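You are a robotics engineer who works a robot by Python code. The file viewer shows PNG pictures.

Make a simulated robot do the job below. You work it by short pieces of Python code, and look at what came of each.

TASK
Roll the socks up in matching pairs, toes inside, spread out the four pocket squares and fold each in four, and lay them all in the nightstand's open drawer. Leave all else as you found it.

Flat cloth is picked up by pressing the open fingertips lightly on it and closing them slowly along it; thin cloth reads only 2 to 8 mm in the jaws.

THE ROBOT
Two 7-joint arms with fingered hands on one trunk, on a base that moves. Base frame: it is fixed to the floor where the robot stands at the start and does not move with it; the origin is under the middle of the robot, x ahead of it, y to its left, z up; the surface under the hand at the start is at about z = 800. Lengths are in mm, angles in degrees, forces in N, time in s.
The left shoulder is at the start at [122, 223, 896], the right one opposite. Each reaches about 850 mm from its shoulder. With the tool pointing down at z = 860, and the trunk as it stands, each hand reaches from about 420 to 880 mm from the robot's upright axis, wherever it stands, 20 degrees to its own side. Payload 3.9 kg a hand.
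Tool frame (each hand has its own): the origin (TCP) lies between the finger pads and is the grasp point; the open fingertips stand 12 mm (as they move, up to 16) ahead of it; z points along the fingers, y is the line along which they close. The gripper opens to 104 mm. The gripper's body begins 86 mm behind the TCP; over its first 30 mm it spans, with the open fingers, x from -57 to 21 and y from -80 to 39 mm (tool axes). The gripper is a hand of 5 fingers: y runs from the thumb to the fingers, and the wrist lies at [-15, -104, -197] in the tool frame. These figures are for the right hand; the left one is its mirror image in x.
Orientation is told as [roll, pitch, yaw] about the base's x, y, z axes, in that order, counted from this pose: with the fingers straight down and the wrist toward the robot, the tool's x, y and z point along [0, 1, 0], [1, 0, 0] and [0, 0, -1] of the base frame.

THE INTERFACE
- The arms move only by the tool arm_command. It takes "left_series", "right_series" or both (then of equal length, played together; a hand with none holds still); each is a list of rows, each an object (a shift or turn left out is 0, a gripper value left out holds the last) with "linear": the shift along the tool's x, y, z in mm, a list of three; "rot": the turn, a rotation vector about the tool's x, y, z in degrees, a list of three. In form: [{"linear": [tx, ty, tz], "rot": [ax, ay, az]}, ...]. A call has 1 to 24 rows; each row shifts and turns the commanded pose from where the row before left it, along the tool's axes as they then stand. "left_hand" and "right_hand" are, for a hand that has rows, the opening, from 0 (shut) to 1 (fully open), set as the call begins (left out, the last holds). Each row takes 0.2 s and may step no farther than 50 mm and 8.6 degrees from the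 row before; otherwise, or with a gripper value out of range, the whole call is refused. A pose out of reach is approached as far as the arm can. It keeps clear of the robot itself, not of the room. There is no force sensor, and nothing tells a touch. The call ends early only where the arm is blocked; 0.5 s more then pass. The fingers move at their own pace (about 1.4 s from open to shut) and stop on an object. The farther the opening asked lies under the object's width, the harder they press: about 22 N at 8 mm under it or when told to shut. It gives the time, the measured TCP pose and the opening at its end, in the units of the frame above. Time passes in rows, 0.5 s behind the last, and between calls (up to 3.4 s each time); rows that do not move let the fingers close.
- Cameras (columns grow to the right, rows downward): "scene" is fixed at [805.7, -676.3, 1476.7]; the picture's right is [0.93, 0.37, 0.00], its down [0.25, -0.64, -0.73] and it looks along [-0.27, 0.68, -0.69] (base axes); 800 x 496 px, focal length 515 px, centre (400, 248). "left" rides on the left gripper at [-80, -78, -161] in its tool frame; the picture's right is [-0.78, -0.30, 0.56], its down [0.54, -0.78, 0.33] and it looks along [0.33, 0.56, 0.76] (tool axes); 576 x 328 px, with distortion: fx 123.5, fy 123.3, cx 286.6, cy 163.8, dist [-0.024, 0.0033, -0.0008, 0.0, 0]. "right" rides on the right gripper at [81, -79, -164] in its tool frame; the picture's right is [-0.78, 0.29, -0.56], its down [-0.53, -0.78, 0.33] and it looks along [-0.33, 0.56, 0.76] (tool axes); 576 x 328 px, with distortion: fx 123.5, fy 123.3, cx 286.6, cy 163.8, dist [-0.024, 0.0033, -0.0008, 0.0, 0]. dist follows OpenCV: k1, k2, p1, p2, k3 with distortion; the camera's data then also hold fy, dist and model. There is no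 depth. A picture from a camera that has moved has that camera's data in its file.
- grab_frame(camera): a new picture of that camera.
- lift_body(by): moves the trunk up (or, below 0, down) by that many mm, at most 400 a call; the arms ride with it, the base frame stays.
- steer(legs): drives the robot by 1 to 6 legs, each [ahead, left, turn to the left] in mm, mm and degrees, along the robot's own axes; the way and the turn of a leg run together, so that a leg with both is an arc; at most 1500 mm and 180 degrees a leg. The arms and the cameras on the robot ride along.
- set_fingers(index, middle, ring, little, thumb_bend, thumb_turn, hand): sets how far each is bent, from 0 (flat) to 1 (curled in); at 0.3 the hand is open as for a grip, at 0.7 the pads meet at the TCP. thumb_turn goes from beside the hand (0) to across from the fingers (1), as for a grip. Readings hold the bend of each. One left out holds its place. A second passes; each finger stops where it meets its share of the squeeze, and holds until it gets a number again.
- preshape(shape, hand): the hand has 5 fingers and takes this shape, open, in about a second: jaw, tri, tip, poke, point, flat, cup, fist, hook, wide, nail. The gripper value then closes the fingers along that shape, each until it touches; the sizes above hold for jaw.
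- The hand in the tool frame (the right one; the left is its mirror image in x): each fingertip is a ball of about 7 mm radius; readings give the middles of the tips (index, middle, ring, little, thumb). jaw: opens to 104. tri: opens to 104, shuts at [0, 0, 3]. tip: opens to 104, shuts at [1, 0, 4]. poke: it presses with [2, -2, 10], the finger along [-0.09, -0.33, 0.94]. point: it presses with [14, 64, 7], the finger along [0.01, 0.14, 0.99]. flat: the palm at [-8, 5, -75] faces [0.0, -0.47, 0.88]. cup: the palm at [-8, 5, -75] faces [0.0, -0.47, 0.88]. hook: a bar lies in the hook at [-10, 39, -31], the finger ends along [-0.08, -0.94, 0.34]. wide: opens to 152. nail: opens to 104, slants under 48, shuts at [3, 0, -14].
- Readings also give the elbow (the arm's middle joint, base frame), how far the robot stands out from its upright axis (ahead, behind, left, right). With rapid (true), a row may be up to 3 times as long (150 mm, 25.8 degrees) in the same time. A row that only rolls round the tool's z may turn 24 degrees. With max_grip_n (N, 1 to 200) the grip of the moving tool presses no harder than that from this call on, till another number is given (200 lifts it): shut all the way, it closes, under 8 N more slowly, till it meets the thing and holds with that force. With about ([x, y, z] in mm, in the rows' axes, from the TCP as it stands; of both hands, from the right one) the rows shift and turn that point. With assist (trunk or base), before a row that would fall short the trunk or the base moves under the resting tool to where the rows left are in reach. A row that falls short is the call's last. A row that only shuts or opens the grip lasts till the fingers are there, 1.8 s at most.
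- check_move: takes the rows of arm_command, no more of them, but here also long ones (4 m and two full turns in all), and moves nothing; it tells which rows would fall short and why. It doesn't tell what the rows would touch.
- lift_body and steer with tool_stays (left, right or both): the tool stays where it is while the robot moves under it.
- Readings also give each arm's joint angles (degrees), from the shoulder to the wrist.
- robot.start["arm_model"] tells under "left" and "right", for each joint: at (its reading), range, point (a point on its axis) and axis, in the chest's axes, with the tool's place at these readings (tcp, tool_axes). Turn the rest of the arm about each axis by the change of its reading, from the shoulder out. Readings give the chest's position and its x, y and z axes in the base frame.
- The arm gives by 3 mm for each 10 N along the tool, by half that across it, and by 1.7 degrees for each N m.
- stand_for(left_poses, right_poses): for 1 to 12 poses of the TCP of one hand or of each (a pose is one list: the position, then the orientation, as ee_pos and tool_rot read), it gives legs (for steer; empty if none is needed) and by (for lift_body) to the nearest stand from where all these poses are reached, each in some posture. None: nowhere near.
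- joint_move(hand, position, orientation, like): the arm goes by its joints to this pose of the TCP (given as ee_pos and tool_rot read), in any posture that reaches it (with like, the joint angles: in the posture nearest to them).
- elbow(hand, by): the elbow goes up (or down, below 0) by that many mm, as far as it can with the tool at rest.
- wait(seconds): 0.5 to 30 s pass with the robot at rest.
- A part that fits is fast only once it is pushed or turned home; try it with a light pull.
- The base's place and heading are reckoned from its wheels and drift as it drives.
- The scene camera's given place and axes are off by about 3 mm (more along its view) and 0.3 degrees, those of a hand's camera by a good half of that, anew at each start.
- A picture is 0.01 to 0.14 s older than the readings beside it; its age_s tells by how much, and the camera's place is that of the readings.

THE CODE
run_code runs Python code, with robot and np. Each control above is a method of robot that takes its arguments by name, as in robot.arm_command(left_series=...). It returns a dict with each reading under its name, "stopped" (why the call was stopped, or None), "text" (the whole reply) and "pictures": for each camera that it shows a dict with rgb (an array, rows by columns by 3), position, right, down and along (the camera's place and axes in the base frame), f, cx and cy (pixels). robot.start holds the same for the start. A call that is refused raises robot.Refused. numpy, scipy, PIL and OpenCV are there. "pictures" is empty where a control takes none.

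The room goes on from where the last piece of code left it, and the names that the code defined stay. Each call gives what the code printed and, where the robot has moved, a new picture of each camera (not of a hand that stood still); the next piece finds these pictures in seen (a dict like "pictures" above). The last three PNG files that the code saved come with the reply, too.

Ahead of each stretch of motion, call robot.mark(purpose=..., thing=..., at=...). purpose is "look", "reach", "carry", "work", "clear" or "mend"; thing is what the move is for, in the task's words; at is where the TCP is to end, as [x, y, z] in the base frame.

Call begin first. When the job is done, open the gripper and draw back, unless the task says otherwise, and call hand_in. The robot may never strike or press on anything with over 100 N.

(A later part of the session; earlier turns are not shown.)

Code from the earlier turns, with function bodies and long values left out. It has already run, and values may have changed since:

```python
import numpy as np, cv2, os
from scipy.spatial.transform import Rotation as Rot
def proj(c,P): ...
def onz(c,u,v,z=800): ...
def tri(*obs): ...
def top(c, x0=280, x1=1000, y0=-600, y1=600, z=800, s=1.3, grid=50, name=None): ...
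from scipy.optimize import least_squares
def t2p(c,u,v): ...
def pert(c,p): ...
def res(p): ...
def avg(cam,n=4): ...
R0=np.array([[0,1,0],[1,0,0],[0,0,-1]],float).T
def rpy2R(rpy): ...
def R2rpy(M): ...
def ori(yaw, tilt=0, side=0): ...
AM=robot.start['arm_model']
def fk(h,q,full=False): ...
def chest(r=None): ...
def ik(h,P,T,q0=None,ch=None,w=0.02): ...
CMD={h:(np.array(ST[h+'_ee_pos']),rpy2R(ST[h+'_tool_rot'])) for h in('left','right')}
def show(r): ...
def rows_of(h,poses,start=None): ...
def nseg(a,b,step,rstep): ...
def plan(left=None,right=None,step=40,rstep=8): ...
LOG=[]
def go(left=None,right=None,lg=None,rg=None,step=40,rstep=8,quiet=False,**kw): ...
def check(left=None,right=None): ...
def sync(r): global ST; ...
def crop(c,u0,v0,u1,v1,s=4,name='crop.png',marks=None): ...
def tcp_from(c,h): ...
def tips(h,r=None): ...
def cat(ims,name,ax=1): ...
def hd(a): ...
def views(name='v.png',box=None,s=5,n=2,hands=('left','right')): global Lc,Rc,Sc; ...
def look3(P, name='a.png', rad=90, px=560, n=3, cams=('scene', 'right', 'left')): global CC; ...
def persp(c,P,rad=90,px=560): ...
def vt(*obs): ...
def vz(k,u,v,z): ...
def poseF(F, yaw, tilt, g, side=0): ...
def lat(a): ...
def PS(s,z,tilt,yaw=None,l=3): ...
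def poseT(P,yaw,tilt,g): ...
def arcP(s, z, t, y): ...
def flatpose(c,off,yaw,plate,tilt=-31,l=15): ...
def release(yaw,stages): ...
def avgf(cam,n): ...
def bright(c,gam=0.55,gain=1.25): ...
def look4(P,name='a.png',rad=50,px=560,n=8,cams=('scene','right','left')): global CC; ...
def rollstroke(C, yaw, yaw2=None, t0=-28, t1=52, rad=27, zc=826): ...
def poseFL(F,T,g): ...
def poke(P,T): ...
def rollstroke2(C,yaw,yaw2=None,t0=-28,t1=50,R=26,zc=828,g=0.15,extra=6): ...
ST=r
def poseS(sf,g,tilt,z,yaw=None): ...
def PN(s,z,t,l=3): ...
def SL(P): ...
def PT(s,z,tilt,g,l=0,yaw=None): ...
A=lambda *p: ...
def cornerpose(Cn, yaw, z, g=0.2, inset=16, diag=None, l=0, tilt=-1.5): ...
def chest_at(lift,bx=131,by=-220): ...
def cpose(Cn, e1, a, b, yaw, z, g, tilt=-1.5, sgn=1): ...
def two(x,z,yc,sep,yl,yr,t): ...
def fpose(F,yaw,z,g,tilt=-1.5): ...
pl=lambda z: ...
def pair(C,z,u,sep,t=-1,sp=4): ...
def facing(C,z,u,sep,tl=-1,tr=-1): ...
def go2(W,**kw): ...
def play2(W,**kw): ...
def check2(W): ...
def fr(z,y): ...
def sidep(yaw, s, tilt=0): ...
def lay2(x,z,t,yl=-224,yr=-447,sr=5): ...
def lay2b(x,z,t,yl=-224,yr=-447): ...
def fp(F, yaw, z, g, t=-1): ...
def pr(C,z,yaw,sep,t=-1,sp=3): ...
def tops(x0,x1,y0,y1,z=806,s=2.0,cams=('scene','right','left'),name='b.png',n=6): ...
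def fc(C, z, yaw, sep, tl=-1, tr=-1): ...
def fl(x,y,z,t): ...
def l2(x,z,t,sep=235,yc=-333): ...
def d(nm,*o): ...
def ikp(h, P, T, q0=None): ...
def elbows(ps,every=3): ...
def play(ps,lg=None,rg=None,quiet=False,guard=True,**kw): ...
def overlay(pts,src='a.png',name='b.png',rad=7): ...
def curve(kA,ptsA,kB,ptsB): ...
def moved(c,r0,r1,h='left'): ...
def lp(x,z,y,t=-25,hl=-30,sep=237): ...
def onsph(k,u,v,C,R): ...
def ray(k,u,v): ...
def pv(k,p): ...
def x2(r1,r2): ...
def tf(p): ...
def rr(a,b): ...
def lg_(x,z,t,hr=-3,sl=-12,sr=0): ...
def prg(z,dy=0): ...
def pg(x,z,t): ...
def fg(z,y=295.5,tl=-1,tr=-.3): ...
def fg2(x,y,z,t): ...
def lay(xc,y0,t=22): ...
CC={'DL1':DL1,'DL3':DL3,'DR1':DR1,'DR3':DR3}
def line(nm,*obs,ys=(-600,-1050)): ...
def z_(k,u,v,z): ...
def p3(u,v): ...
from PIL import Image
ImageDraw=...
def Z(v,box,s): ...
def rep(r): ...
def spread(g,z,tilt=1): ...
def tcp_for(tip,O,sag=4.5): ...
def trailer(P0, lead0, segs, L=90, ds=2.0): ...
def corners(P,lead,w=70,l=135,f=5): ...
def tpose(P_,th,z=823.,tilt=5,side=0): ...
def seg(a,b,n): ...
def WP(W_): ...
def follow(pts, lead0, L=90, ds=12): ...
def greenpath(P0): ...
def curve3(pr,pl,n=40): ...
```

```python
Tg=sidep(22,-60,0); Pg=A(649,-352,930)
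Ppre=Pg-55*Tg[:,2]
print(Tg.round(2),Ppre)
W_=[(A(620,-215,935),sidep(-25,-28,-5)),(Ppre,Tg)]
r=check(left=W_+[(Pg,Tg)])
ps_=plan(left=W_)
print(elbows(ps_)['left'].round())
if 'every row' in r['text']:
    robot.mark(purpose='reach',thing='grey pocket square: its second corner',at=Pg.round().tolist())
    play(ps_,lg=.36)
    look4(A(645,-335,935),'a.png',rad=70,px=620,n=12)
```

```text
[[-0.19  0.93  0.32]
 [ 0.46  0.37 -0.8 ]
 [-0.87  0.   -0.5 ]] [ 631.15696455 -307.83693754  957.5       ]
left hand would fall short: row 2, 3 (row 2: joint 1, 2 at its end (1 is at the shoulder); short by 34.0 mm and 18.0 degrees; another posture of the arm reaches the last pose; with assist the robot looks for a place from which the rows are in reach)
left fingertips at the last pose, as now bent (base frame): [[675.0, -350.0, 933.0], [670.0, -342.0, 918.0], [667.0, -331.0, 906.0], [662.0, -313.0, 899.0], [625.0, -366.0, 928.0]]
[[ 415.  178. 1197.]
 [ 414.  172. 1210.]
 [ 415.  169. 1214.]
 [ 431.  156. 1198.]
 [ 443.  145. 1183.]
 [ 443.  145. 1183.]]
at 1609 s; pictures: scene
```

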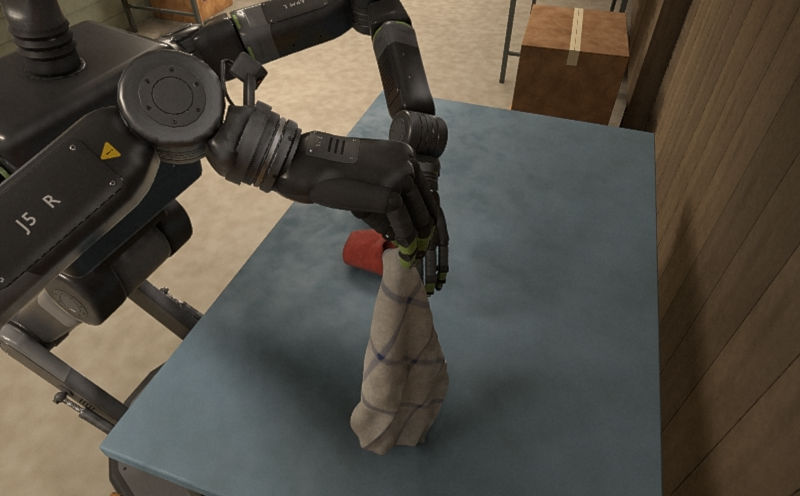

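```python
am=robot.start['arm_model']['left']
print(am if not isinstance(am,dict) else {k:v for k,v in am.items()})
print([ (r['t'],np.round(r['left_joint angles']).astype(int).tolist()) for r in LOG[::12]])
```

```text
{'at': [137.35, 42.5, -57.52, 113.99, 90.37, -115.33, 68.83], 'range': [[-66.0, 170.0], [-23.0, 147.0], [-147.0, 147.0], [2.0, 144.0], [-164.0, 164.0], [-115.0, 115.0], [-172.0, 172.0]], 'point': [[37.1, 154.1, -0.3], [37.2, 223.6, -0.3], [86.1, 290.0, 53.1], [200.1, 432.5, 193.4], [188.5, 358.3, 257.6], [144.7, 185.0, 359.3], [192.7, 185.0, 332.4]], 'axis': [[-0.0002, -1.0, 0.0005], [-0.7376, 0.0005, 0.6752], [-0.498, -0.6758, -0.5434], [0.8671, -0.3962, -0.3019], [0.2128, 0.8426, -0.4947], [-0.456, -0.3621, -0.813], [-0.8721, -0.0003, 0.4893]], 'slides': [False, False, False, False, False, False, False], 'tcp': [319.7, 170.0, 220.7], 'tool_axes': [[-0.0007, 1.0, -0.0007], [0.9156, 0.001, 0.4021], [0.4021, -0.0004, -0.9156]]}
[(6.9, [84, 50, -80, 72, 64, -56, 31]), (33.3, [92, 34, -87, 108, 67, -60, 34]), (57.9, [84, 30, -91, 101, 69, -49, 16]), (84.0, [85, 37, -91, 103, 74, -47, 9]), (109.3, [85, 44, -91, 105, 79, -46, 1]), (129.0, [85, 44, -91, 105, 79, -46, 2]), (152.1, [59, 52, -81, 128, 7, -49, 66]), (174.0, [89, 75, -88, 117, 95, -42, -12]), (218.2, [88, 22, -93, 82, 83, -46, 0]), (241.2, [88, 22, -93, 82, 83, -46, 0]), (259.3, [88, 28, -96, 110, 62, -50, 31]), (278.0, [88, 28, -97, 110, 62, -49, 31]), (299.5, [100, 60, -88, 140, 77, -60, 33]), (338.2, [93, 16, -86, 57, 95, -51, -15]), (368.8, [100, 18, -103, 125, 50, -91, 110]), (392.1, [98, 6, -102, 113, 56, -100, 124]), (427.3, [97, 37, -91, 105, 88, -52, 4]), (461.3, [97, 37, -91, 105, 88, -52, 4]), (502.4, [123, 12, -101, 83, 61, -71, 79]), (545.6, [101, 11, -103, 74, 63, -63, 70]), (597.8, [115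, 75, -105, 116, 75, -48, 29]), (643.8, [118, 11, -98, 76, 52, -70, 71]), (713.9, [96, 14, -100, 81, 55, -65, 73]), (755.2, [75, 33, -68, 88, 107, -59, -47]), (795.6, [59, 44, -51, 91, 99, -27, 45]), (850.5, [128, 0, -88, 69, 56, -108, 85]), (897.1, [111, 29, -101, 88, 71, -64, 59]), (939.9, [103, 49, -91, 113, 79, -25, 90]), (1034.7, [117, 31, -70, 72, 130, -87, -35]), (1094.2, [90, 34, -71, 106, 54, -91, 66]), (1140.6, [112, 50, -101, 98, 73, -64, 50]), (1185.0, [132, 54, -86, 102, 84, -72, 58]), (1233.4, [117, 61, -78, 97, 86, -68, 46]), (1284.6, [88, 53, -88, 99, 57, -58, 48]), (1319.1, [79, 47, -82, 94, 107, -59, -51]), (1361.9, [65, 146, -68, 139, 105, -8, 5]), (1386.4, [66, 146, -68, 139, 105, -9, 5]), (1417.8, [65, 146, -68, 139, 105, -9, 5]), (1457.2, [65, 146, -68, 139, 105, -8, 5]), (1501.8, [65, 146, -68, 139, 105, -9, 5]), (1542.6, [65, 146, -68, 139, 105, -8, 6]), (1572.2, [66, 146, -68, 139, 105, -9, 5]), (1600.3, [-66, 136, 57, 105, 122, -21, -30])]
at 1609 s; pictures: none, as the robot has not moved
```

```python
q0_=np.array(ST['left_joint angles'])
cp,cR=chest()
def jpath(h,qa,qb,n=12):
    out=[]
    for t in np.linspace(0,1,n+1):
        P,T,pts=fk(h,qa+(qb-qa)*t,True); out.append((cR@P+cp,cR@T,cR@pts[3]+cp,cR@pts[5]+cp))
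    return out
for nm,(P_,T_) in dict(pre=(Ppre,Tg),grasp=(Pg,Tg),mid=(A(620,-215,950),sidep(-10,-40,-5)),hang=(A(770,-140,1115),sidep(0,0,-22))).items():
    for g0 in ([100,25,-95,100,90,-40,0],[114,35,-110,100,120,-20,-30]):
        o=ik('left',P_,T_,q0=g0,w=0.002); print(nm,o)
qb=ik('left',Ppre,Tg,q0=[100,25,-95,100,90,-40,0],w=.002)[0]
for p,T,e,w in jpath('left',q0_,qb): print(p.round(),T[:,2].round(2),e.round(),w.round())
```

```text
pre (array([ 44.,  14., -47., 121.,   7., -77., 105.]), 0.0, 0.0, array([382.,  43., 859.]))
pre (array([ 127.,   13., -146.,  119.,  163.,   50.,   43.]), 9.9, 13.0, array([ 455.,   40., 1255.]))
grasp (array([ 45.,   9., -52., 112.,   2., -71., 108.]), 0.0, 0.0, array([387.,  13., 858.]))
grasp (array([ 123.,    4., -146.,  109.,  163.,   49.,   48.]), 10.8, 14.3, array([ 470.,   -9., 1235.]))
mid (array([ 78.,  48., -72., 119.,  56., -50.,  83.]), 0.0, 0.0, array([ 398.,  208., 1036.]))
mid (array([ 84.,  49., -79., 119.,  56., -46.,  86.]), 0.0, 0.0, array([ 400.,  211., 1057.]))
hang (array([115.,  31., -89.,  91.,  54., -73.,  66.]), 0.0, 0.0, array([ 447.,  130., 1198.]))
hang (array([117.,  31., -92.,  91.,  56., -71.,  67.]), 0.0, 0.0, array([ 443.,  130., 1208.]))
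[ 623. -171.  886.] [ 0.08 -0.19 -0.98] [ 413.  192. 1169.] [ 583.  -32. 1057.]
[639. -61. 890.] [ 0.09 -0.07 -0.99] [ 362.  234. 1185.] [ 574.   47. 1075.]
[632.  36. 891.] [ 0.06 -0.01 -1.  ] [ 307.  268. 1182.] [ 551.  117. 1083.]
[611. 111. 880.] [ 0.02 -0.   -1.  ] [ 255.  293. 1161.] [ 520.  171. 1075.]
[585. 157. 857.] [-0.01 -0.05 -1.  ] [ 212.  306. 1124.] [ 489.  206. 1053.]
[565. 171. 825.] [-0.03 -0.14 -0.99] [ 182.  308. 1074.] [ 466.  218. 1020.]
[557. 155. 791.] [-0.02 -0.25 -0.97] [ 169.  298. 1018.] [455. 205. 984.]
[564. 111. 764.] [ 0.01 -0.37 -0.93] [174. 278. 961.] [458. 171. 952.]
[584.  45. 755.] [ 0.05 -0.47 -0.88] [197. 246. 910.] [470. 117. 934.]
[610. -36. 768.] [ 0.11 -0.56 -0.82] [235. 206. 871.] [486.  48. 934.]
[ 633. -126.  806.] [ 0.18 -0.64 -0.74] [282. 157. 848.] [496. -29. 955.]
[ 643. -218.  869.] [ 0.25 -0.72 -0.65] [332. 102. 844.] [ 493. -107.  992.]
[ 632. -306.  949.] [ 0.32 -0.79 -0.52] [380.  44. 857.] [ 469. -182. 1039.]
at 1609 s; pictures: none, as the robot has not moved
```

```python
def ikel(h,P,T,q1,q0):
    cp,cR=chest();Pc=cR.T@(np.asarray(P)-cp);Tc=cR.T@T
    rg=np.array(AM[h]['range'])
    def f(x):
        a,b=fk(h,np.r_[q1,x]); return np.r_[a-Pc,np.degrees(Rot.from_matrix(b@Tc.T).as_rotvec())*3]
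    o=least_squares(f,np.array(q0[1:],float),bounds=(rg[1:,0]+1,rg[1:,1]-1))
    q=np.r_[q1,o.x]; return q,np.linalg.norm(o.fun),(cR@fk(h,q,True)[2][3]+cp).round()
def pstat(qa,qb):
    J=jpath('left',qa,qb,20);Pp=np.array([j[0] for j in J]);E=np.array([j[2] for j in J])
    a,b=Pp[0],Pp[-1];u=(b-a)/max(1e-6,np.linalg.norm(b-a));t=np.clip((Pp-a)@u,0,np.linalg.norm(b-a))
    return round(np.linalg.norm(Pp-a-t[:,None]*u,axis=1).max()),round(Pp[:,2].min()),round(E[:,2].min()),round(Pp[:,1].min())
print('grasp postures')
for hd_,sd,tl in [(22,-60,0),(10,-50,0),(0,-50,0),(0,-50,-10),(15,-45,10),(-10,-45,0)]:
    for q1 in (60,75,90,105):
        q,e,E=ikel('left',Pg,sidep(hd_,sd,tl),q1,[0,10,-80,110,40,-50,90]); print((hd_,sd,tl),q.round(),round(e,1),E)
print('intermediate')
for P_,o_ in [((620,-215,950),(-10,-40,-5)),((600,-100,980),(-20,-25,-10)),((620,-30,980),(-30,-15,-10)),((620,20,980),(-20,-20,-10))]:
    for q1 in (80,100,115):
        q,e,E=ikel('left',A(*P_),sidep(*o_),q1,[0,45,-100,110,80,-40,50]); print(P_,q.round(),round(e,1),E,pstat(q0_,q))
```

```text
grasp postures
(22, -60, 0) [ 60.  17. -68. 112.   6. -70. 127.] 0.0 [434.  58. 921.]
(22, -60, 0) [ 75.  21. -84. 112.  10. -68. 144.] 0.0 [465.  76. 992.]
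(22, -60, 0) [  90.   20. -100.  112.   12.  -65.  160.] 0.0 [ 483.   73. 1066.]
(22, -60, 0) [ 105.   16. -113.  111.   19.  -60.  171.] 10.3 [ 488.   53. 1145.]
(10, -50, 0) [ 60.  16. -59. 108.  23. -69. 102.] 0.0 [436.  53. 923.]
(10, -50, 0) [ 75.  22. -77. 108.  27. -62. 119.] 0.0 [464.  82. 995.]
(10, -50, 0) [ 90.  23. -94. 108.  28. -55. 134.] 0.0 [ 479.   88. 1069.]
(10, -50, 0) [ 105.   20. -111.  108.   27.  -48.  152.] 0.0 [ 483.   72. 1145.]
(0, -50, 0) [ 60.  18. -57. 105.  35. -61.  89.] 0.0 [434.  64. 925.]
(0, -50, 0) [ 75.  24. -75. 105.  38. -51. 105.] 0.0 [460.  96. 997.]
(0, -50, 0) [ 90.  26. -93. 105.  37. -42. 121.] 0.0 [ 474.  102. 1070.]
(0, -50, 0) [ 105.   23. -111.  105.   31.  -34.  141.] 0.0 [ 478.   88. 1144.]
(0, -50, -10) [ 60.  18. -62. 110.  18. -63. 102.] 0.0 [433.  65. 924.]
(0, -50, -10) [ 75.  23. -80. 110.  20. -58. 119.] 0.0 [461.  89. 995.]
(0, -50, -10) [ 90.  24. -96. 110.  20. -53. 136.] 0.0 [ 478.   91. 1068.]
(0, -50, -10) [ 105.   20. -113.  110.   17.  -48.  155.] 0.0 [ 483.   73. 1144.]
(15, -45, 10) [ 60.  12. -53. 104.  32. -76.  93.] 0.0 [440.  30. 922.]
(15, -45, 10) [ 75.  20. -71. 104.  40. -66. 108.] 0.0 [468.  70. 996.]
(15, -45, 10) [ 90.  22. -89. 104.  44. -56. 121.] 0.0 [ 481.   83. 1070.]
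(15, -45, 10) [ 105.   20. -107.  104.   46.  -45.  135.] 0.0 [ 482.   73. 1146.]
(-10, -45, 0) [ 60.  15. -51. 100.  46. -64.  69.] 0.0 [438.  50. 924.]
(-10, -45, 0) [ 75.  23. -71. 100.  52. -50.  83.] 0.0 [462.  90. 998.]
(-10, -45, 0) [ 90.  25. -90. 100.  55. -38.  96.] 0.0 [ 475.  101. 1071.]
(-10, -45, 0) [ 105.   23. -109.  100.   52.  -26.  112.] 0.0 [ 478.   89. 1144.]
intermediate
(620, -215, 950) [ 80.  48. -74. 119.  56. -48.  84.] 0.0 [ 399.  209. 1043.] (312, 886, 1006, -215)
(620, -215, 950) [100.  49. -98. 119.  55. -37.  96.] 0.0 [ 403.  212. 1115.] (321, 886, 1034, -215)
(620, -215, 950) [ 115.   46. -117.  119.   49.  -28.  109.] 0.0 [ 404.  200. 1173.] (325, 886, 1043, -215)
(600, -100, 980) [ 80.  65. -65. 123.  74. -53.  52.] 0.0 [ 326.  268. 1067.] (227, 886, 1053, -171)
(600, -100, 980) [100.  67. -88. 123.  76. -44.  55.] 0.0 [ 321.  273. 1113.] (240, 886, 1076, -171)
(600, -100, 980) [ 115.   66. -106.  123.   78.  -38.   58.] 0.0 [ 318.  271. 1146.] (248, 886, 1085, -171)
(620, -30, 980) [ 80.  69. -62. 113.  90. -55.  20.] 0.0 [ 305.  279. 1074.] (186, 886, 1064, -171)
(620, -30, 980) [100.  71. -87. 113.  94. -47.  20.] 0.0 [ 300.  283. 1112.] (200, 886, 1084, -171)
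(620, -30, 980) [ 115.   70. -104.  113.   98.  -42.   19.] 0.0 [ 296.  282. 1139.] (208, 886, 1091, -171)
(620, 20, 980) [ 80.  77. -65. 113.  92. -50.  24.] 0.0 [ 264.  295. 1085.] (146, 886, 1082, -171)
(620, 20, 980) [100.  78. -87. 113.  95. -46.  24.] 0.0 [ 261.  297. 1109.] (164, 886, 1096, -171)
(620, 20, 980) [ 115.   78. -104.  113.   98.  -42.   23.] 0.0 [ 259.  296. 1126.] (175, 886, 1100, -171)
at 1609 s; pictures: none, as the robot has not moved
```

```python
def R2rpy(T):
    return Rot.from_matrix(T@R0.T).as_euler('xyz',degrees=True)
Tm=sidep(-30,-15,-10); Pm=A(620,-30,980)
print(R2rpy(Tm).round(1), np.abs(rpy2R(R2rpy(Tm))-Tm).max())
robot.mark(purpose='reach',thing='grey pocket square: its second corner',at=Pg.round().tolist())
try:
    r=robot.joint_move(hand='left',position=Pm.tolist(),orientation=R2rpy(Tm).tolist(),like=[80,69,-62,113,90,-55,20])
    ST=r; CMD['left']=(Pm,Tm); print(r['stopped'],r['left_ee_pos'],r['left_tool_rot'],r['left_joint angles'],r['left_elbow'],r['right_ee_pos'])
    Tg=sidep(18,-56,0); Ppre=Pg-58*Tg[:,2]
    W_=[(A(620,-190,968),sidep(-3,-40,-4)),(Ppre,Tg)]
    r=check(left=W_+[(Pg,Tg)])
    ps_=plan(left=W_); print(elbows(ps_)['left'].round())
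    if 'every row' in r['text']:
        play(ps_,lg=.36)
        look4(A(645,-335,935),'a.png',rad=70,px=620,n=12)
except robot.Refused as e: print('refused',e)
```

```text
[-15.2  -9.7 -27.4] 2.220446049250313e-16
None [620.4, -29.8, 979.7] [-15.4, -9.7, -27.4] [77.7, 68.7, -59.2, 113.8, 89.3, -56.2, 20.4] [306.0, 278.0, 1069.0] [689.6, -343.5, 1146.6]
every row is in reach
left fingertips at the last pose, as now bent (base frame): [[676.0, -350.0, 933.0], [672.0, -342.0, 919.0], [669.0, -330.0, 908.0], [665.0, -311.0, 901.0], [625.0, -362.0, 928.0]]
[[ 321.  271. 1061.]
 [ 370.  232. 1027.]
 [ 413.  158.  967.]
 [ 417.   78.  907.]]
t 1616.8 stopped None
left [634.3, -306.7, 962.6] [-55.9, 0.0, 17.8] w 36.3 err [ 0.2 -0.4  0.2] bend [0.55, 0.56, 0.56, 0.56, 0.56, 1.0] q [65, 26, -64, 120, 20, -72, 120]
right [689.6, -344.5, 1146.5] [0.5, -23.9, 20.0] w 0.0 err [-0.4 -4.5 -3.5] bend [0.71, 0.71, 0.72, 0.72, 0.7, 1.0] q [112, 43, -76, 107, 65, -67, 50]
at 1617 s; pictures: scene, left, a.png
```

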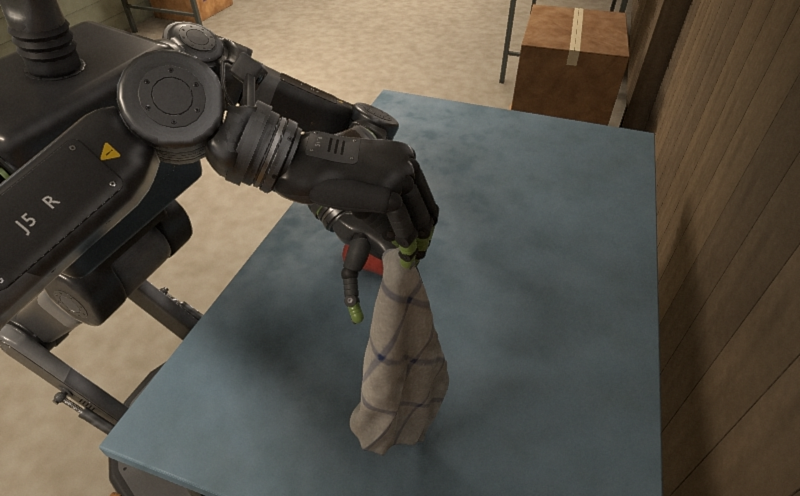

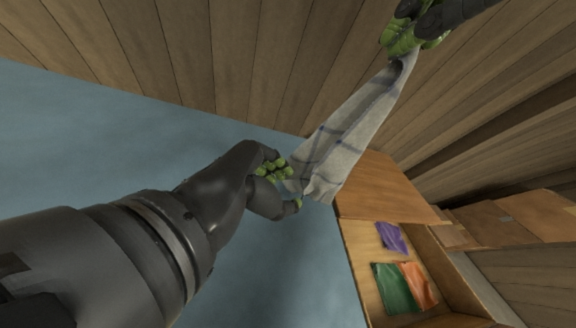

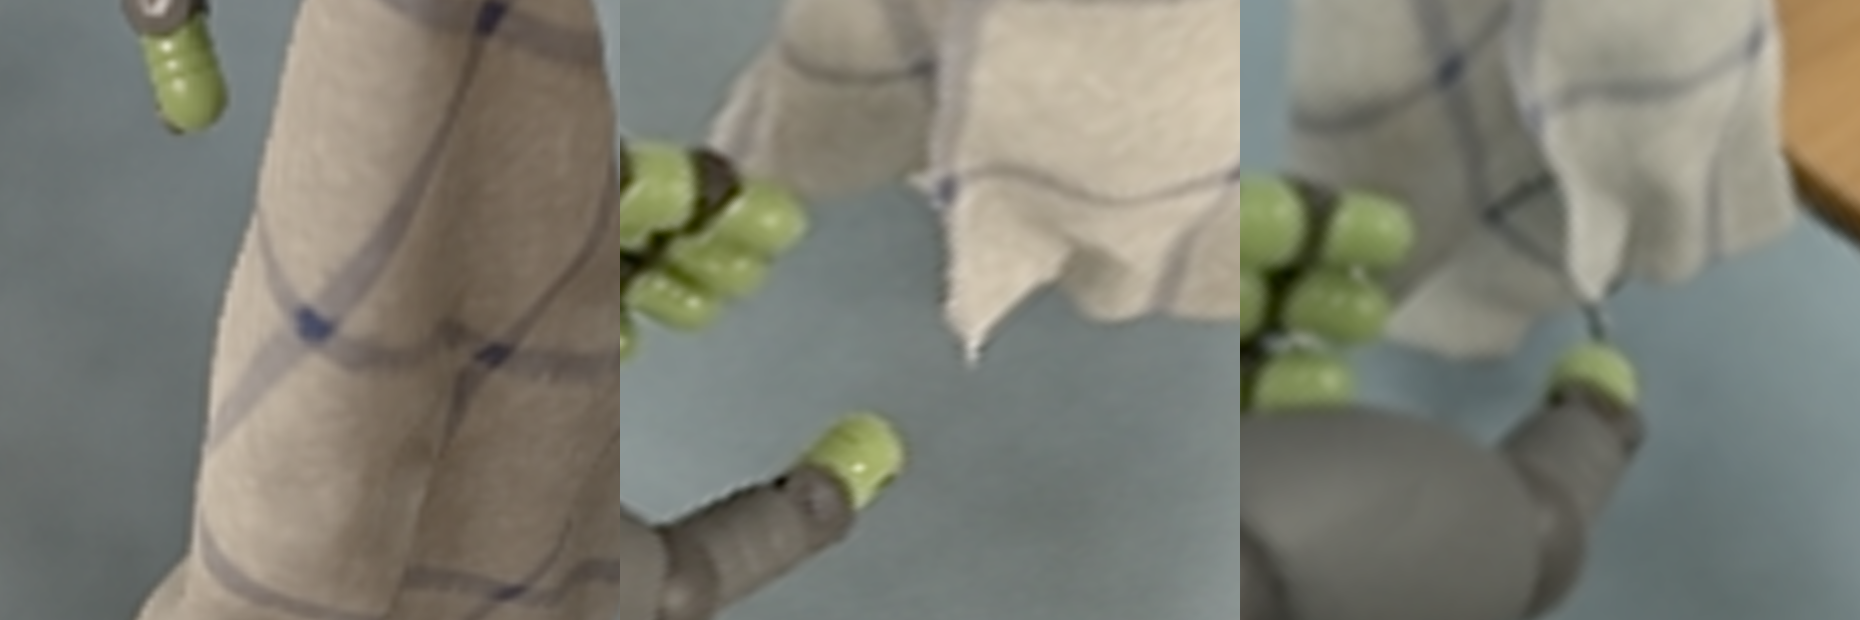

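```python
print(ST['left_elbow'])
look4(A(643,-342,925),'a.png',rad=40,px=800,n=24,cams=('right','left'))
print(CC['left']['position'],CC['right']['position'])
```

```text
[436.0, 104.0, 951.0]
[ 532.5 -245.9 1119.9] [ 531.8 -317.5 1264.5]
at 1617 s; pictures: a.png
```

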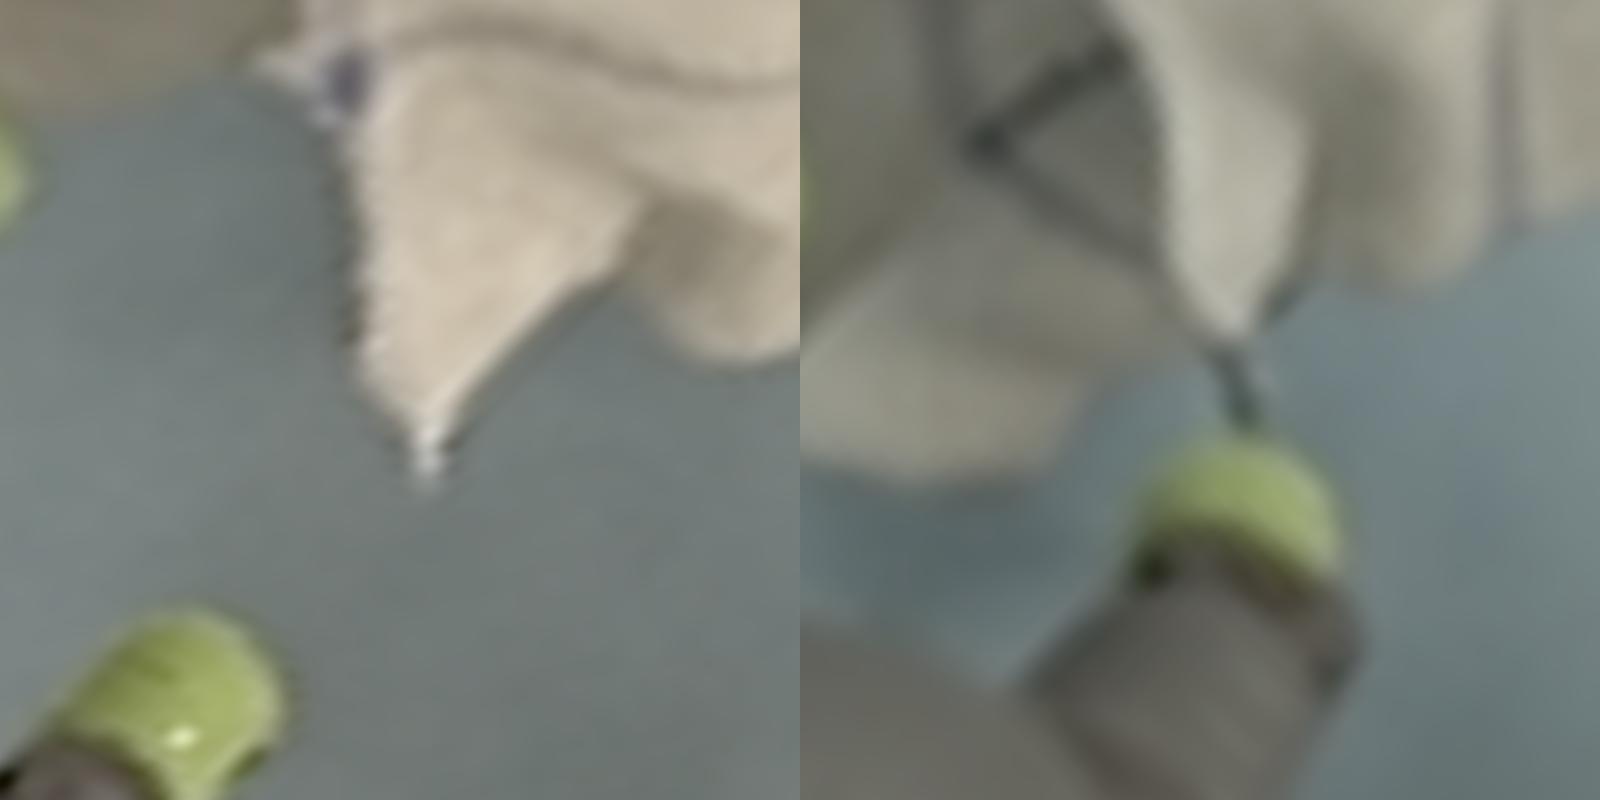

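```python
L_=[(1110,0),(1160,110),(1170,250),(1210,340),(1245,420),(1270,500)]
curve3([(355,200),(365,380),(425,440),(428,485)],L_)
curve3([(425,440),(500,365),(600,280),(645,205)],[(1245,420),(1240,345),(1290,260),(1305,130),(1290,60)])
curve3([(640,285),(740,362)],[(1305,270),(1400,292),(1480,262),(1520,232)])
print('thumb',vt(('right',190,700),('left',1235,535)),tips('left')[4])
print('Bx',vt(('right',262,65),('left',1120,60)))
```

```text
(355, 200) [1140.   66.] (array([ 646.9, -338.7,  971.2]), [0.1, 0.1])
   (365, 380) [1197.  311.] (array([ 638.4, -337.7,  946.9]), [0.0, 0.0])
   (425, 440) [1242.  414.] (array([ 638. , -343.4,  926.5]), [0.1, 0.1])
   (428, 485) [1260.  467.] (array([ 635. , -343.1,  920.9]), [0.1, 0.1])
   (425, 440) [1245.  414.] (array([ 637.9, -343.4,  926.5]), [0.0, 0.0])
   (500, 365) [1243.  397.] (array([ 650.2, -354.5,  907.4]), [0.1, 0.1])
   (600, 280) [1243.  392.] (array([ 668.6, -371.4,  875.4]), [0.0, 0.0])
   (645, 205) [1296.  207.] (array([ 661.6, -372.4,  915.6]), [0.0, 0.0])
   (640, 285) [1326.  275.] (array([ 654.2, -370.2,  912.1]), [0.0, 0.0])
   (740, 362) [1457.  271.] (array([ 641.5, -377.3,  918.8]), [0.0, 0.0])
thumb (array([ 607.5, -315.4,  966.5]), [0.6, 0.6]) [ 609.80187157 -317.08488913  960.61360102]
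Bx (array([ 655.5, -336.4,  970.8]), [6.2, 6.2])
at 1617 s; pictures: none, as the robot has not moved
```

```python
robot.mark(purpose='reach',thing='grey pocket square: its second corner',at=[646,-352,929])
r=robot.elbow(hand='left',by=55); ST=r; print(r['left_elbow'],r['left_joint angles'])
Tg=sidep(20,-56,0); Pg=A(646,-352,929)
r=check(left=[(Pg,Tg)])
if 'every row' in r['text']:
    go(left=[(Pg,Tg)],step=16)
    play(dict(left=[(Pg,Tg)]*4),lg=0,max_grip_n=7)
    print(ST['left_elbow'])
    look4(A(645,-348,935),'a.png',rad=60,px=620,n=8)
```

```text
[451.0, 121.0, 1001.0] [75.2, 29.3, -75.6, 120.5, 21.4, -68.4, 130.9]
every row is in reach
left fingertips at the last pose, as now bent (base frame): [[673.0, -349.0, 932.0], [668.0, -341.0, 918.0], [665.0, -329.0, 907.0], [661.0, -311.0, 900.0], [622.0, -363.0, 927.0]]
Traceback (most recent call last):
  File "code608", line 6, in <module>
    go(left=[(Pg,Tg)],step=16)
    ~~^^^^^^^^^^^^^^^^^^^^^^^^
  File "code4", line 78, in go
    return play(plan(left,right,step,rstep),lg,rg,quiet,**kw)
  File "code322", line 15, in play
    if bad.any(): raise RuntimeError('not moved: %s elbow would be low %s'%(h,E[bad].tolist()))
                  ^^^^^^^^^^^^^^^^^^^^^^^^^^^^^^^^^^^^^^^^^^^^^^^^^^^^^^^^^^^^^^^^^^^^^^^^^^^^^
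RuntimeError: not moved: left elbow would be low [[409.0, 27.0, 880.0]]
at 1618 s; pictures: scene
```

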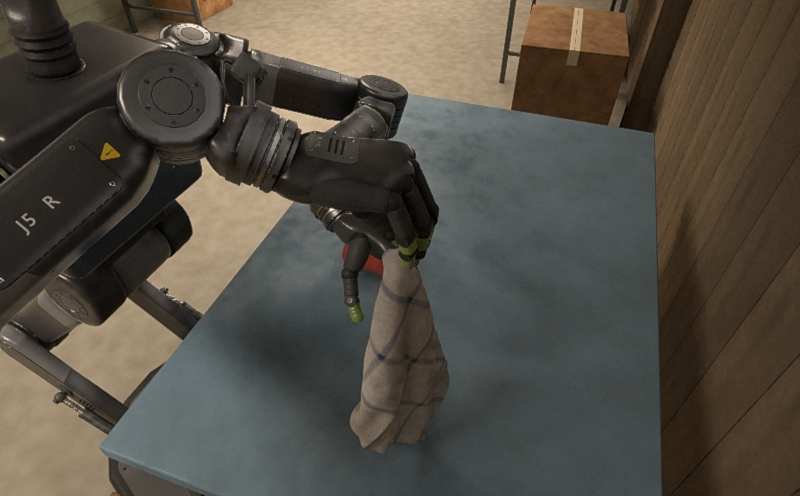

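```python
robot.mark(purpose='reach',thing='grey pocket square: its second corner',at=[646,-352,929])
play(plan(left=[(Pg,Tg)],step=16),guard=False)
print(ST['left_elbow'])
if ST['left_elbow'][2]>935:
    play(dict(left=[(Pg,Tg)]*3),lg=0,max_grip_n=7,guard=False)
    print(ST['left_elbow'])
look4(A(645,-348,935),'a.png',rad=60,px=620,n=8)
```

```text
t 1619.9 stopped None
left [645.4, -352.3, 928.9] [-55.8, 0.2, 20.0] w 36.3 err [-0.6 -0.3 -0.1] bend [0.55, 0.56, 0.56, 0.56, 0.56, 1.0] q [72, 20, -78, 112, 14, -70, 134]
right [689.7, -345.2, 1146.4] [0.6, -23.9, 20.0] w 0.0 err [-0.3 -5.2 -3.6] bend [0.71, 0.71, 0.72, 0.72, 0.7, 1.0] q [112, 43, -76, 107, 65, -67, 50]
[462.0, 72.0, 979.0]
t 1622.1 stopped None
left [646.1, -352.2, 929.6] [-55.8, 0.2, 20.0] w 0.0 err [ 0.1 -0.2  0.6] bend [0.7, 0.71, 0.72, 0.72, 0.7, 1.0] q [72, 20, -78, 112, 14, -70, 134]
right [689.7, -345.2, 1146.4] [0.6, -23.9, 20.0] w 0.0 err [-0.3 -5.2 -3.6] bend [0.71, 0.71, 0.72, 0.72, 0.7, 1.0] q [112, 43, -76, 107, 65, -67, 50]
[462.0, 72.0, 980.0]
at 1623 s; pictures: scene, left, a.png
```

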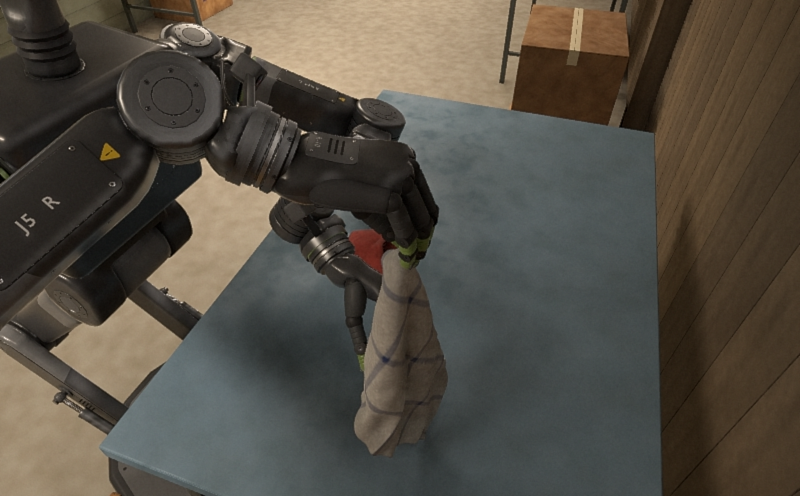

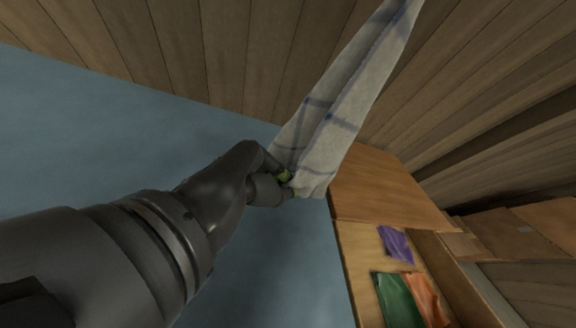

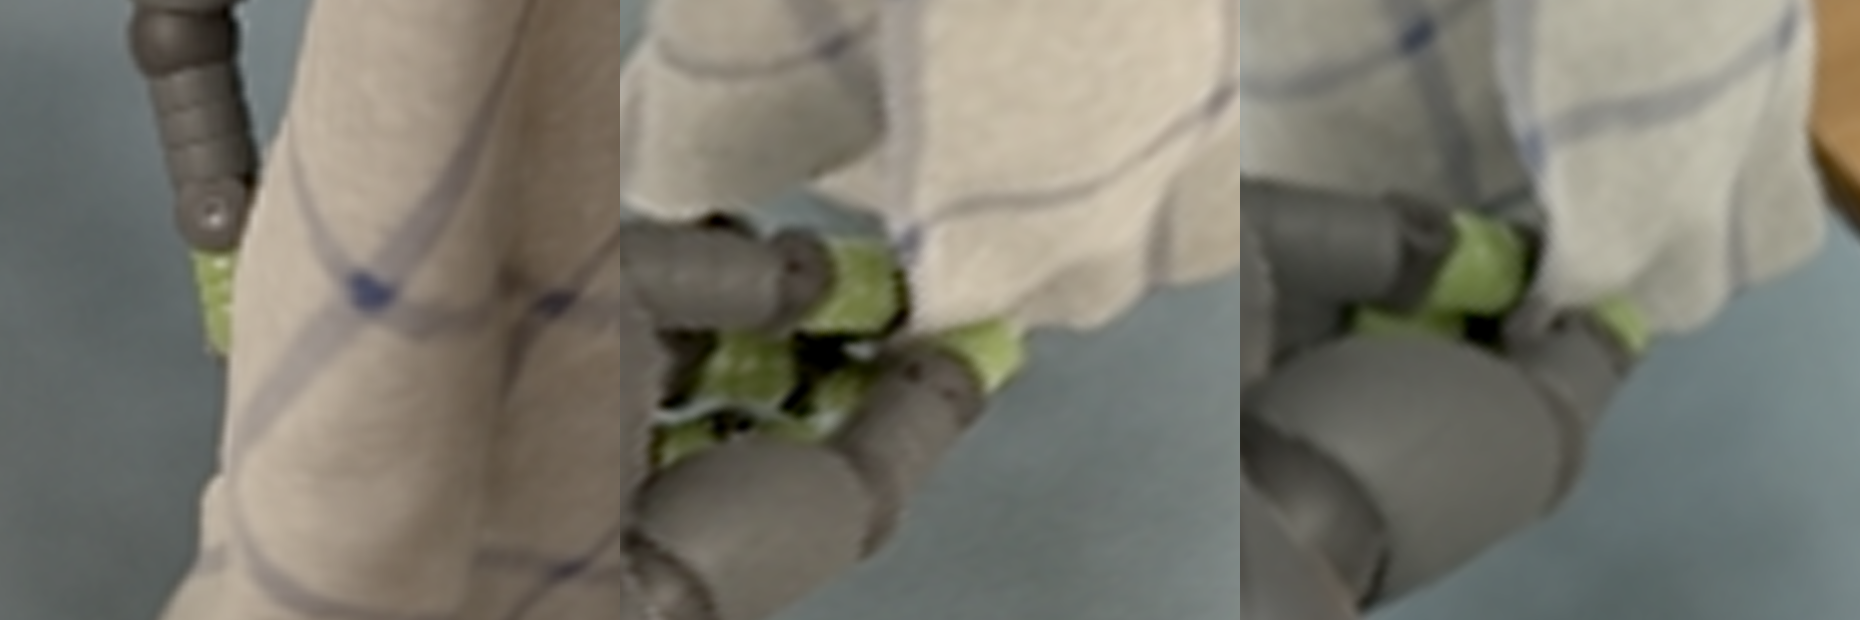

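```python
R0p=CMD['right'][0].copy(); L0p=CMD['left'][0].copy()
W_=[]
N=14
for k in range(1,N+1):
    t=k/N; s_=t*t*(3-2*t)*.5+t*.5
    Rp=R0p+(A(780,-381,1112)-R0p)*s_
    a=np.radians(-2+92*s_); rx=-46*(1-s_**2)
    rad=np.sqrt(219**2-rx**2)+2*(1-s_)
    Lp_=Rp+A(rx,rad*np.sin(a),-rad*np.cos(a))+A(0,-4,-3)*(1-s_)
    W_.append(((Lp_,sidep(20*(1-s_),-56*(1-s_),-22*s_)),(Rp,sidep(20*(1-s_),0,-24+2*s_))))
print([w[0][0].round().tolist() for w in W_[::3]],W_[-1][0][0])
if check2(W_):
    robot.mark(purpose='work',thing='grey pocket square: spread it out',at=W_[-1][0][0].round().tolist())
    play2(W_,guard=False,max_grip_n=7)
    print(ST['left_elbow'],ST['right_elbow'])
    look4(A(775,-272,985),'a.png',rad=200,px=620,n=3)
```

```text
[[648.0, -338.0, 930.0], [668.0, -278.0, 936.0], [700.0, -212.0, 973.0], [739.0, -170.0, 1038.0], [772.0, -161.0, 1098.0]] [ 780. -162. 1112.]
every row is in reach
left fingertips at the last pose, as now bent (base frame): [[782.0, -169.0, 1109.0], [783.0, -151.0, 1108.0], [779.0, -135.0, 1111.0], [776.0, -119.0, 1124.0], [773.0, -161.0, 1105.0]]
right fingertips at the last pose, as now bent (base frame): [[783.0, -379.0, 1105.0], [781.0, -396.0, 1104.0], [779.0, -412.0, 1108.0], [776.0, -427.0, 1120.0], [774.0, -386.0, 1103.0]]
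t 1626.7 stopped None
left [780.2, -163.4, 1113.0] [0.1, -21.6, -0.1] w 0.0 err [ 0.2 -1.4  1. ] bend [0.7, 0.71, 0.72, 0.72, 0.7, 1.0] q [110, 27, -82, 88, 50, -77, 64]
right [779.8, -383.9, 1108.2] [0.4, -22.2, 0.0] w 0.0 err [-0.2 -2.9 -3.8] bend [0.7, 0.72, 0.72, 0.72, 0.7, 1.0] q [110, 35, -83, 92, 52, -72, 60]
[464.0, 107.0, 1181.0] [437.0, -638.0, 1173.0]
at 1628 s; pictures: scene, right, left, a.png
```

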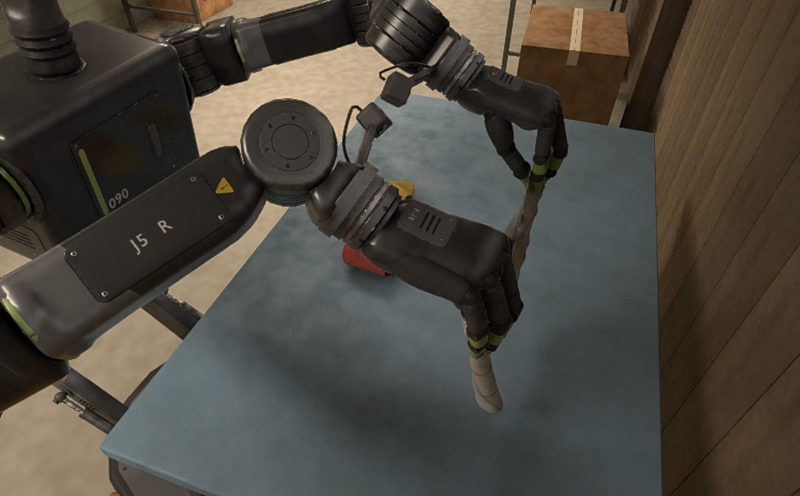

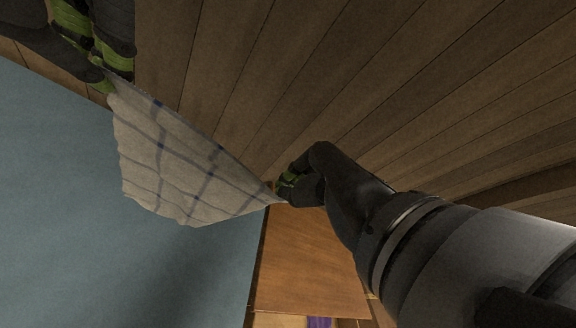

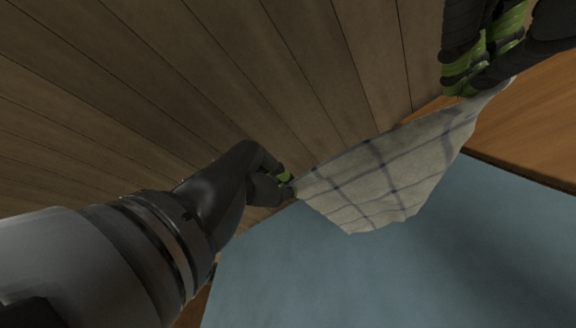

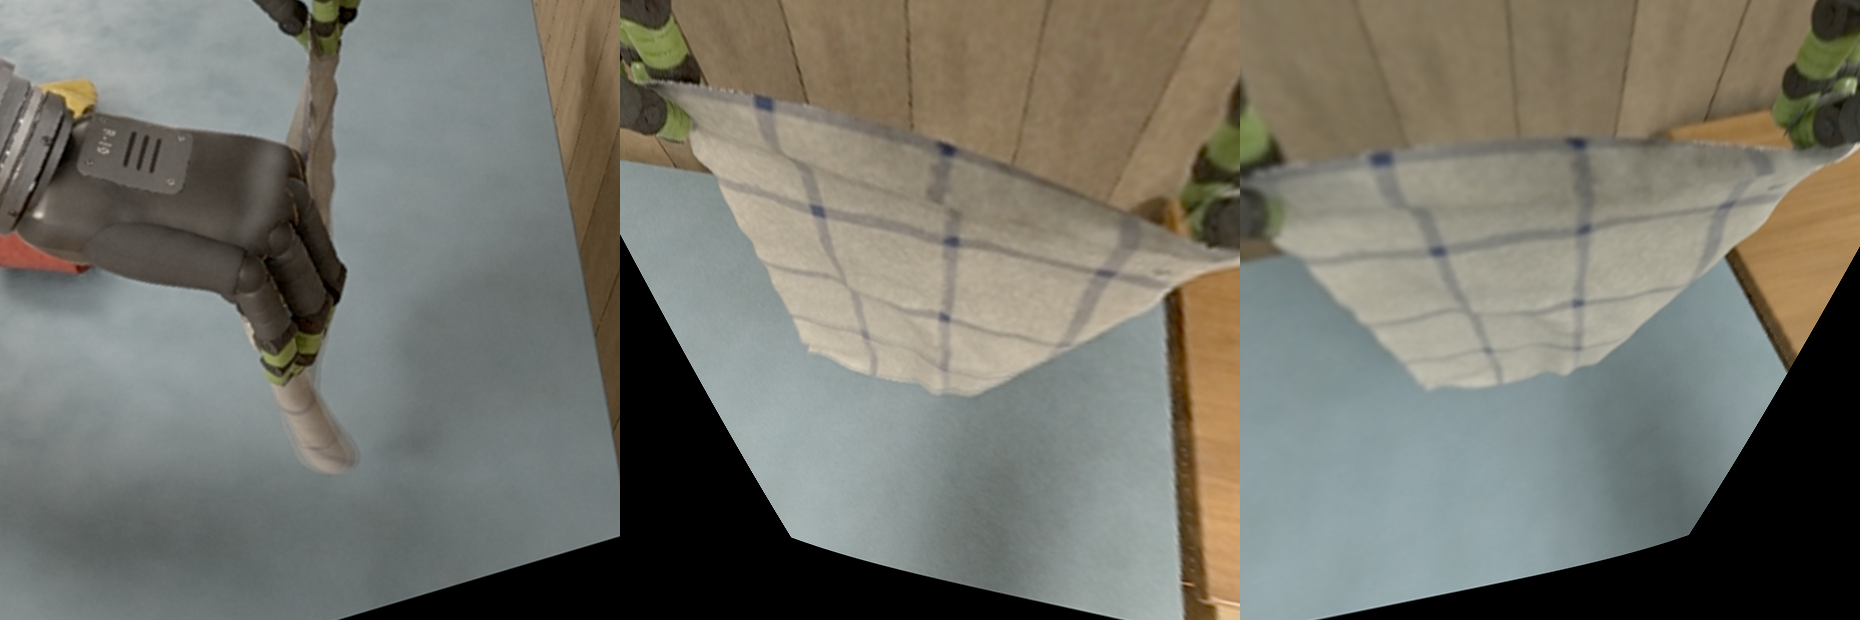

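```python
def vplane(c,x,y0,y1,z0,z1,s=2.):
    W=int((y1-y0)*s);H_=int((z1-z0)*s)
    uu,vv=np.meshgrid(np.arange(W),np.arange(H_))
    P=np.stack([np.full(uu.shape,float(x)),y1-uu/s,z1-vv/s],-1)
    q=np.nan_to_num(proj(c,P),nan=-10).astype(np.float32)
    im=Image.fromarray(cv2.remap(np.ascontiguousarray(c['rgb']),q[...,0],q[...,1],cv2.INTER_CUBIC));dr=ImageDraw.Draw(im,'RGBA')
    for z in range(int(z0//50+1)*50,int(z1),50): dr.line([(0,(z1-z)*s),(W,(z1-z)*s)],fill=(255,255,255,50));dr.text((2,(z1-z)*s),str(z),fill=(255,255,0))
    for y in range(int(y0//50+1)*50,int(y1),50): dr.line([((y1-y)*s,0),((y1-y)*s,H_)],fill=(255,255,255,50));dr.text(((y1-y)*s+2,2),str(y),fill=(255,255,0))
    return im
look4(A(780,-380,985),'b.png',rad=150,px=800,n=10,cams=('scene',))
cr_=bright(avgf('right',10));cl_=bright(avgf('left',10))
cat([vplane(cr_,778,-460,-110,800,1150,2.4),vplane(cl_,778,-460,-110,800,1150,2.4)],'a.png')
```

```text
at 1629 s; pictures: b.png, a.png
```

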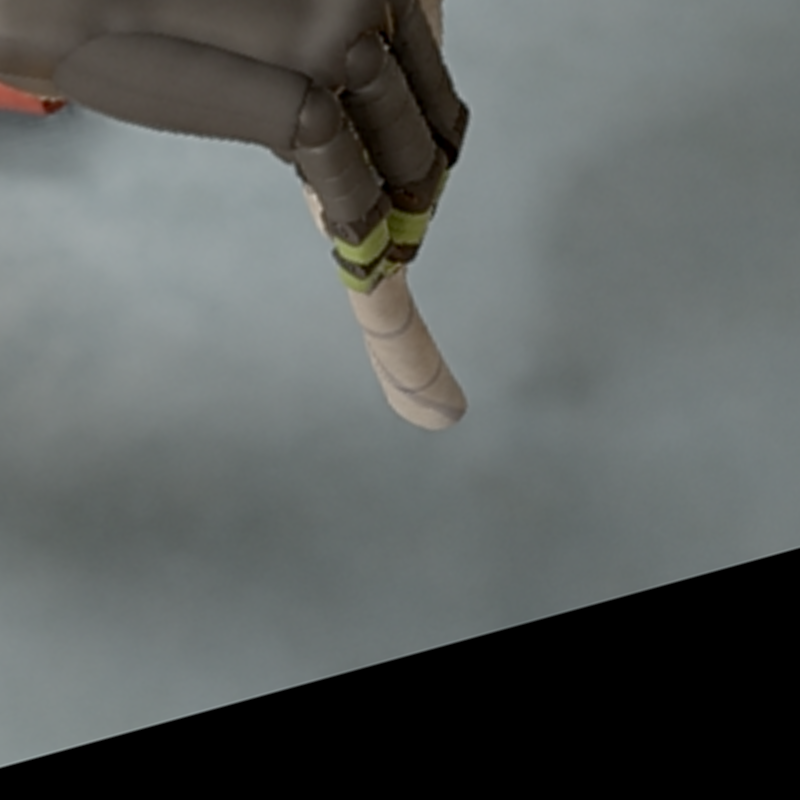

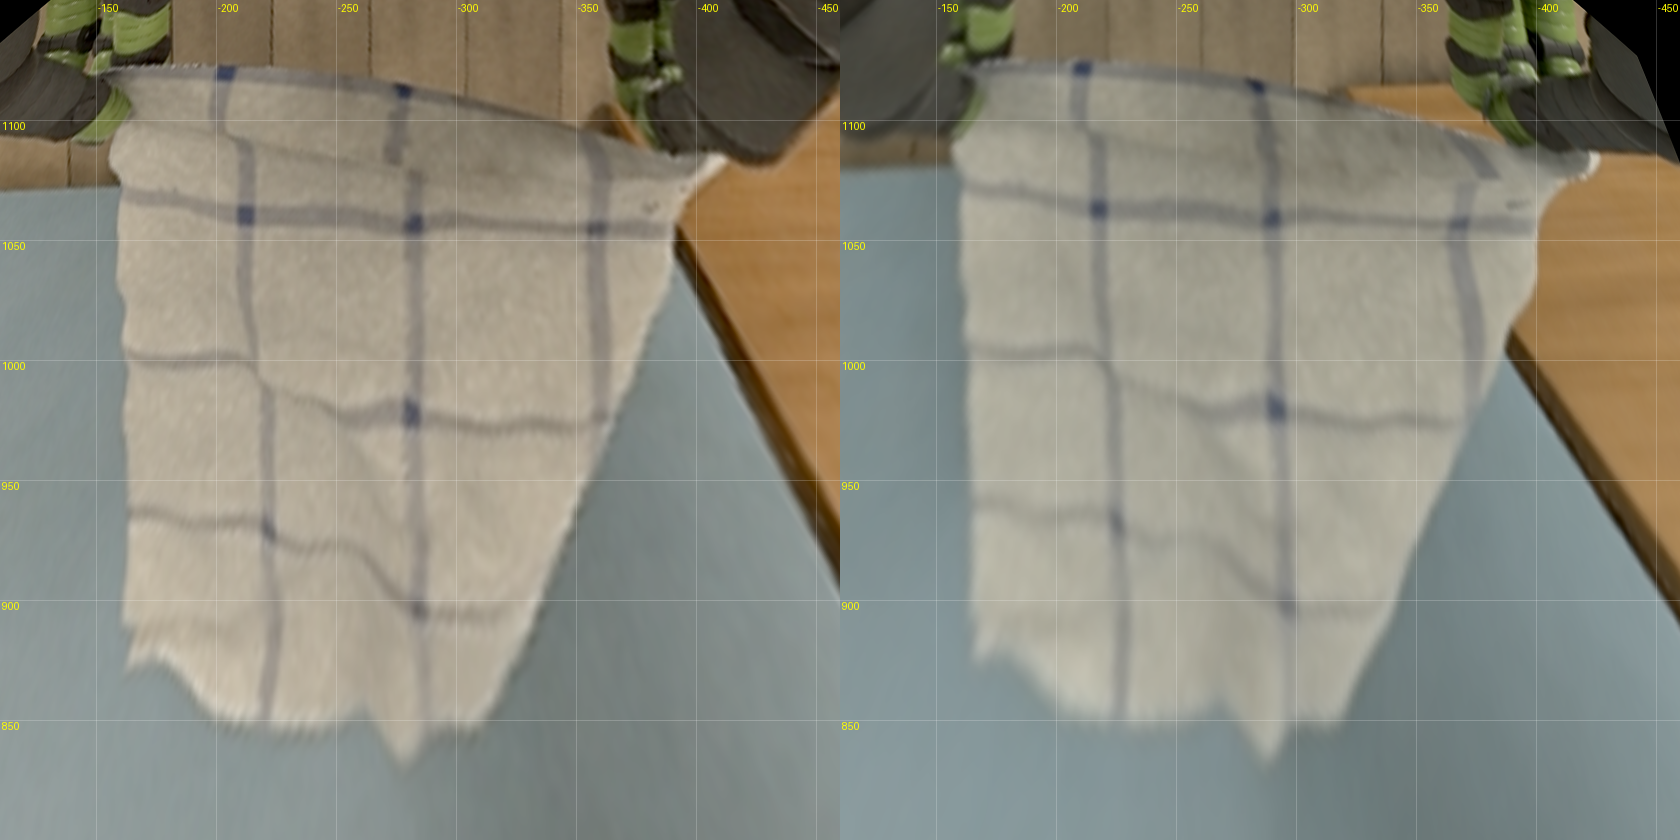

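```python
look4(A(778,-385,1075),'a.png',rad=55,px=620,n=16)
look4(A(778,-280,940),'b.png',rad=110,px=620,n=16)
```

```text
at 1629 s; pictures: a.png, b.png
```

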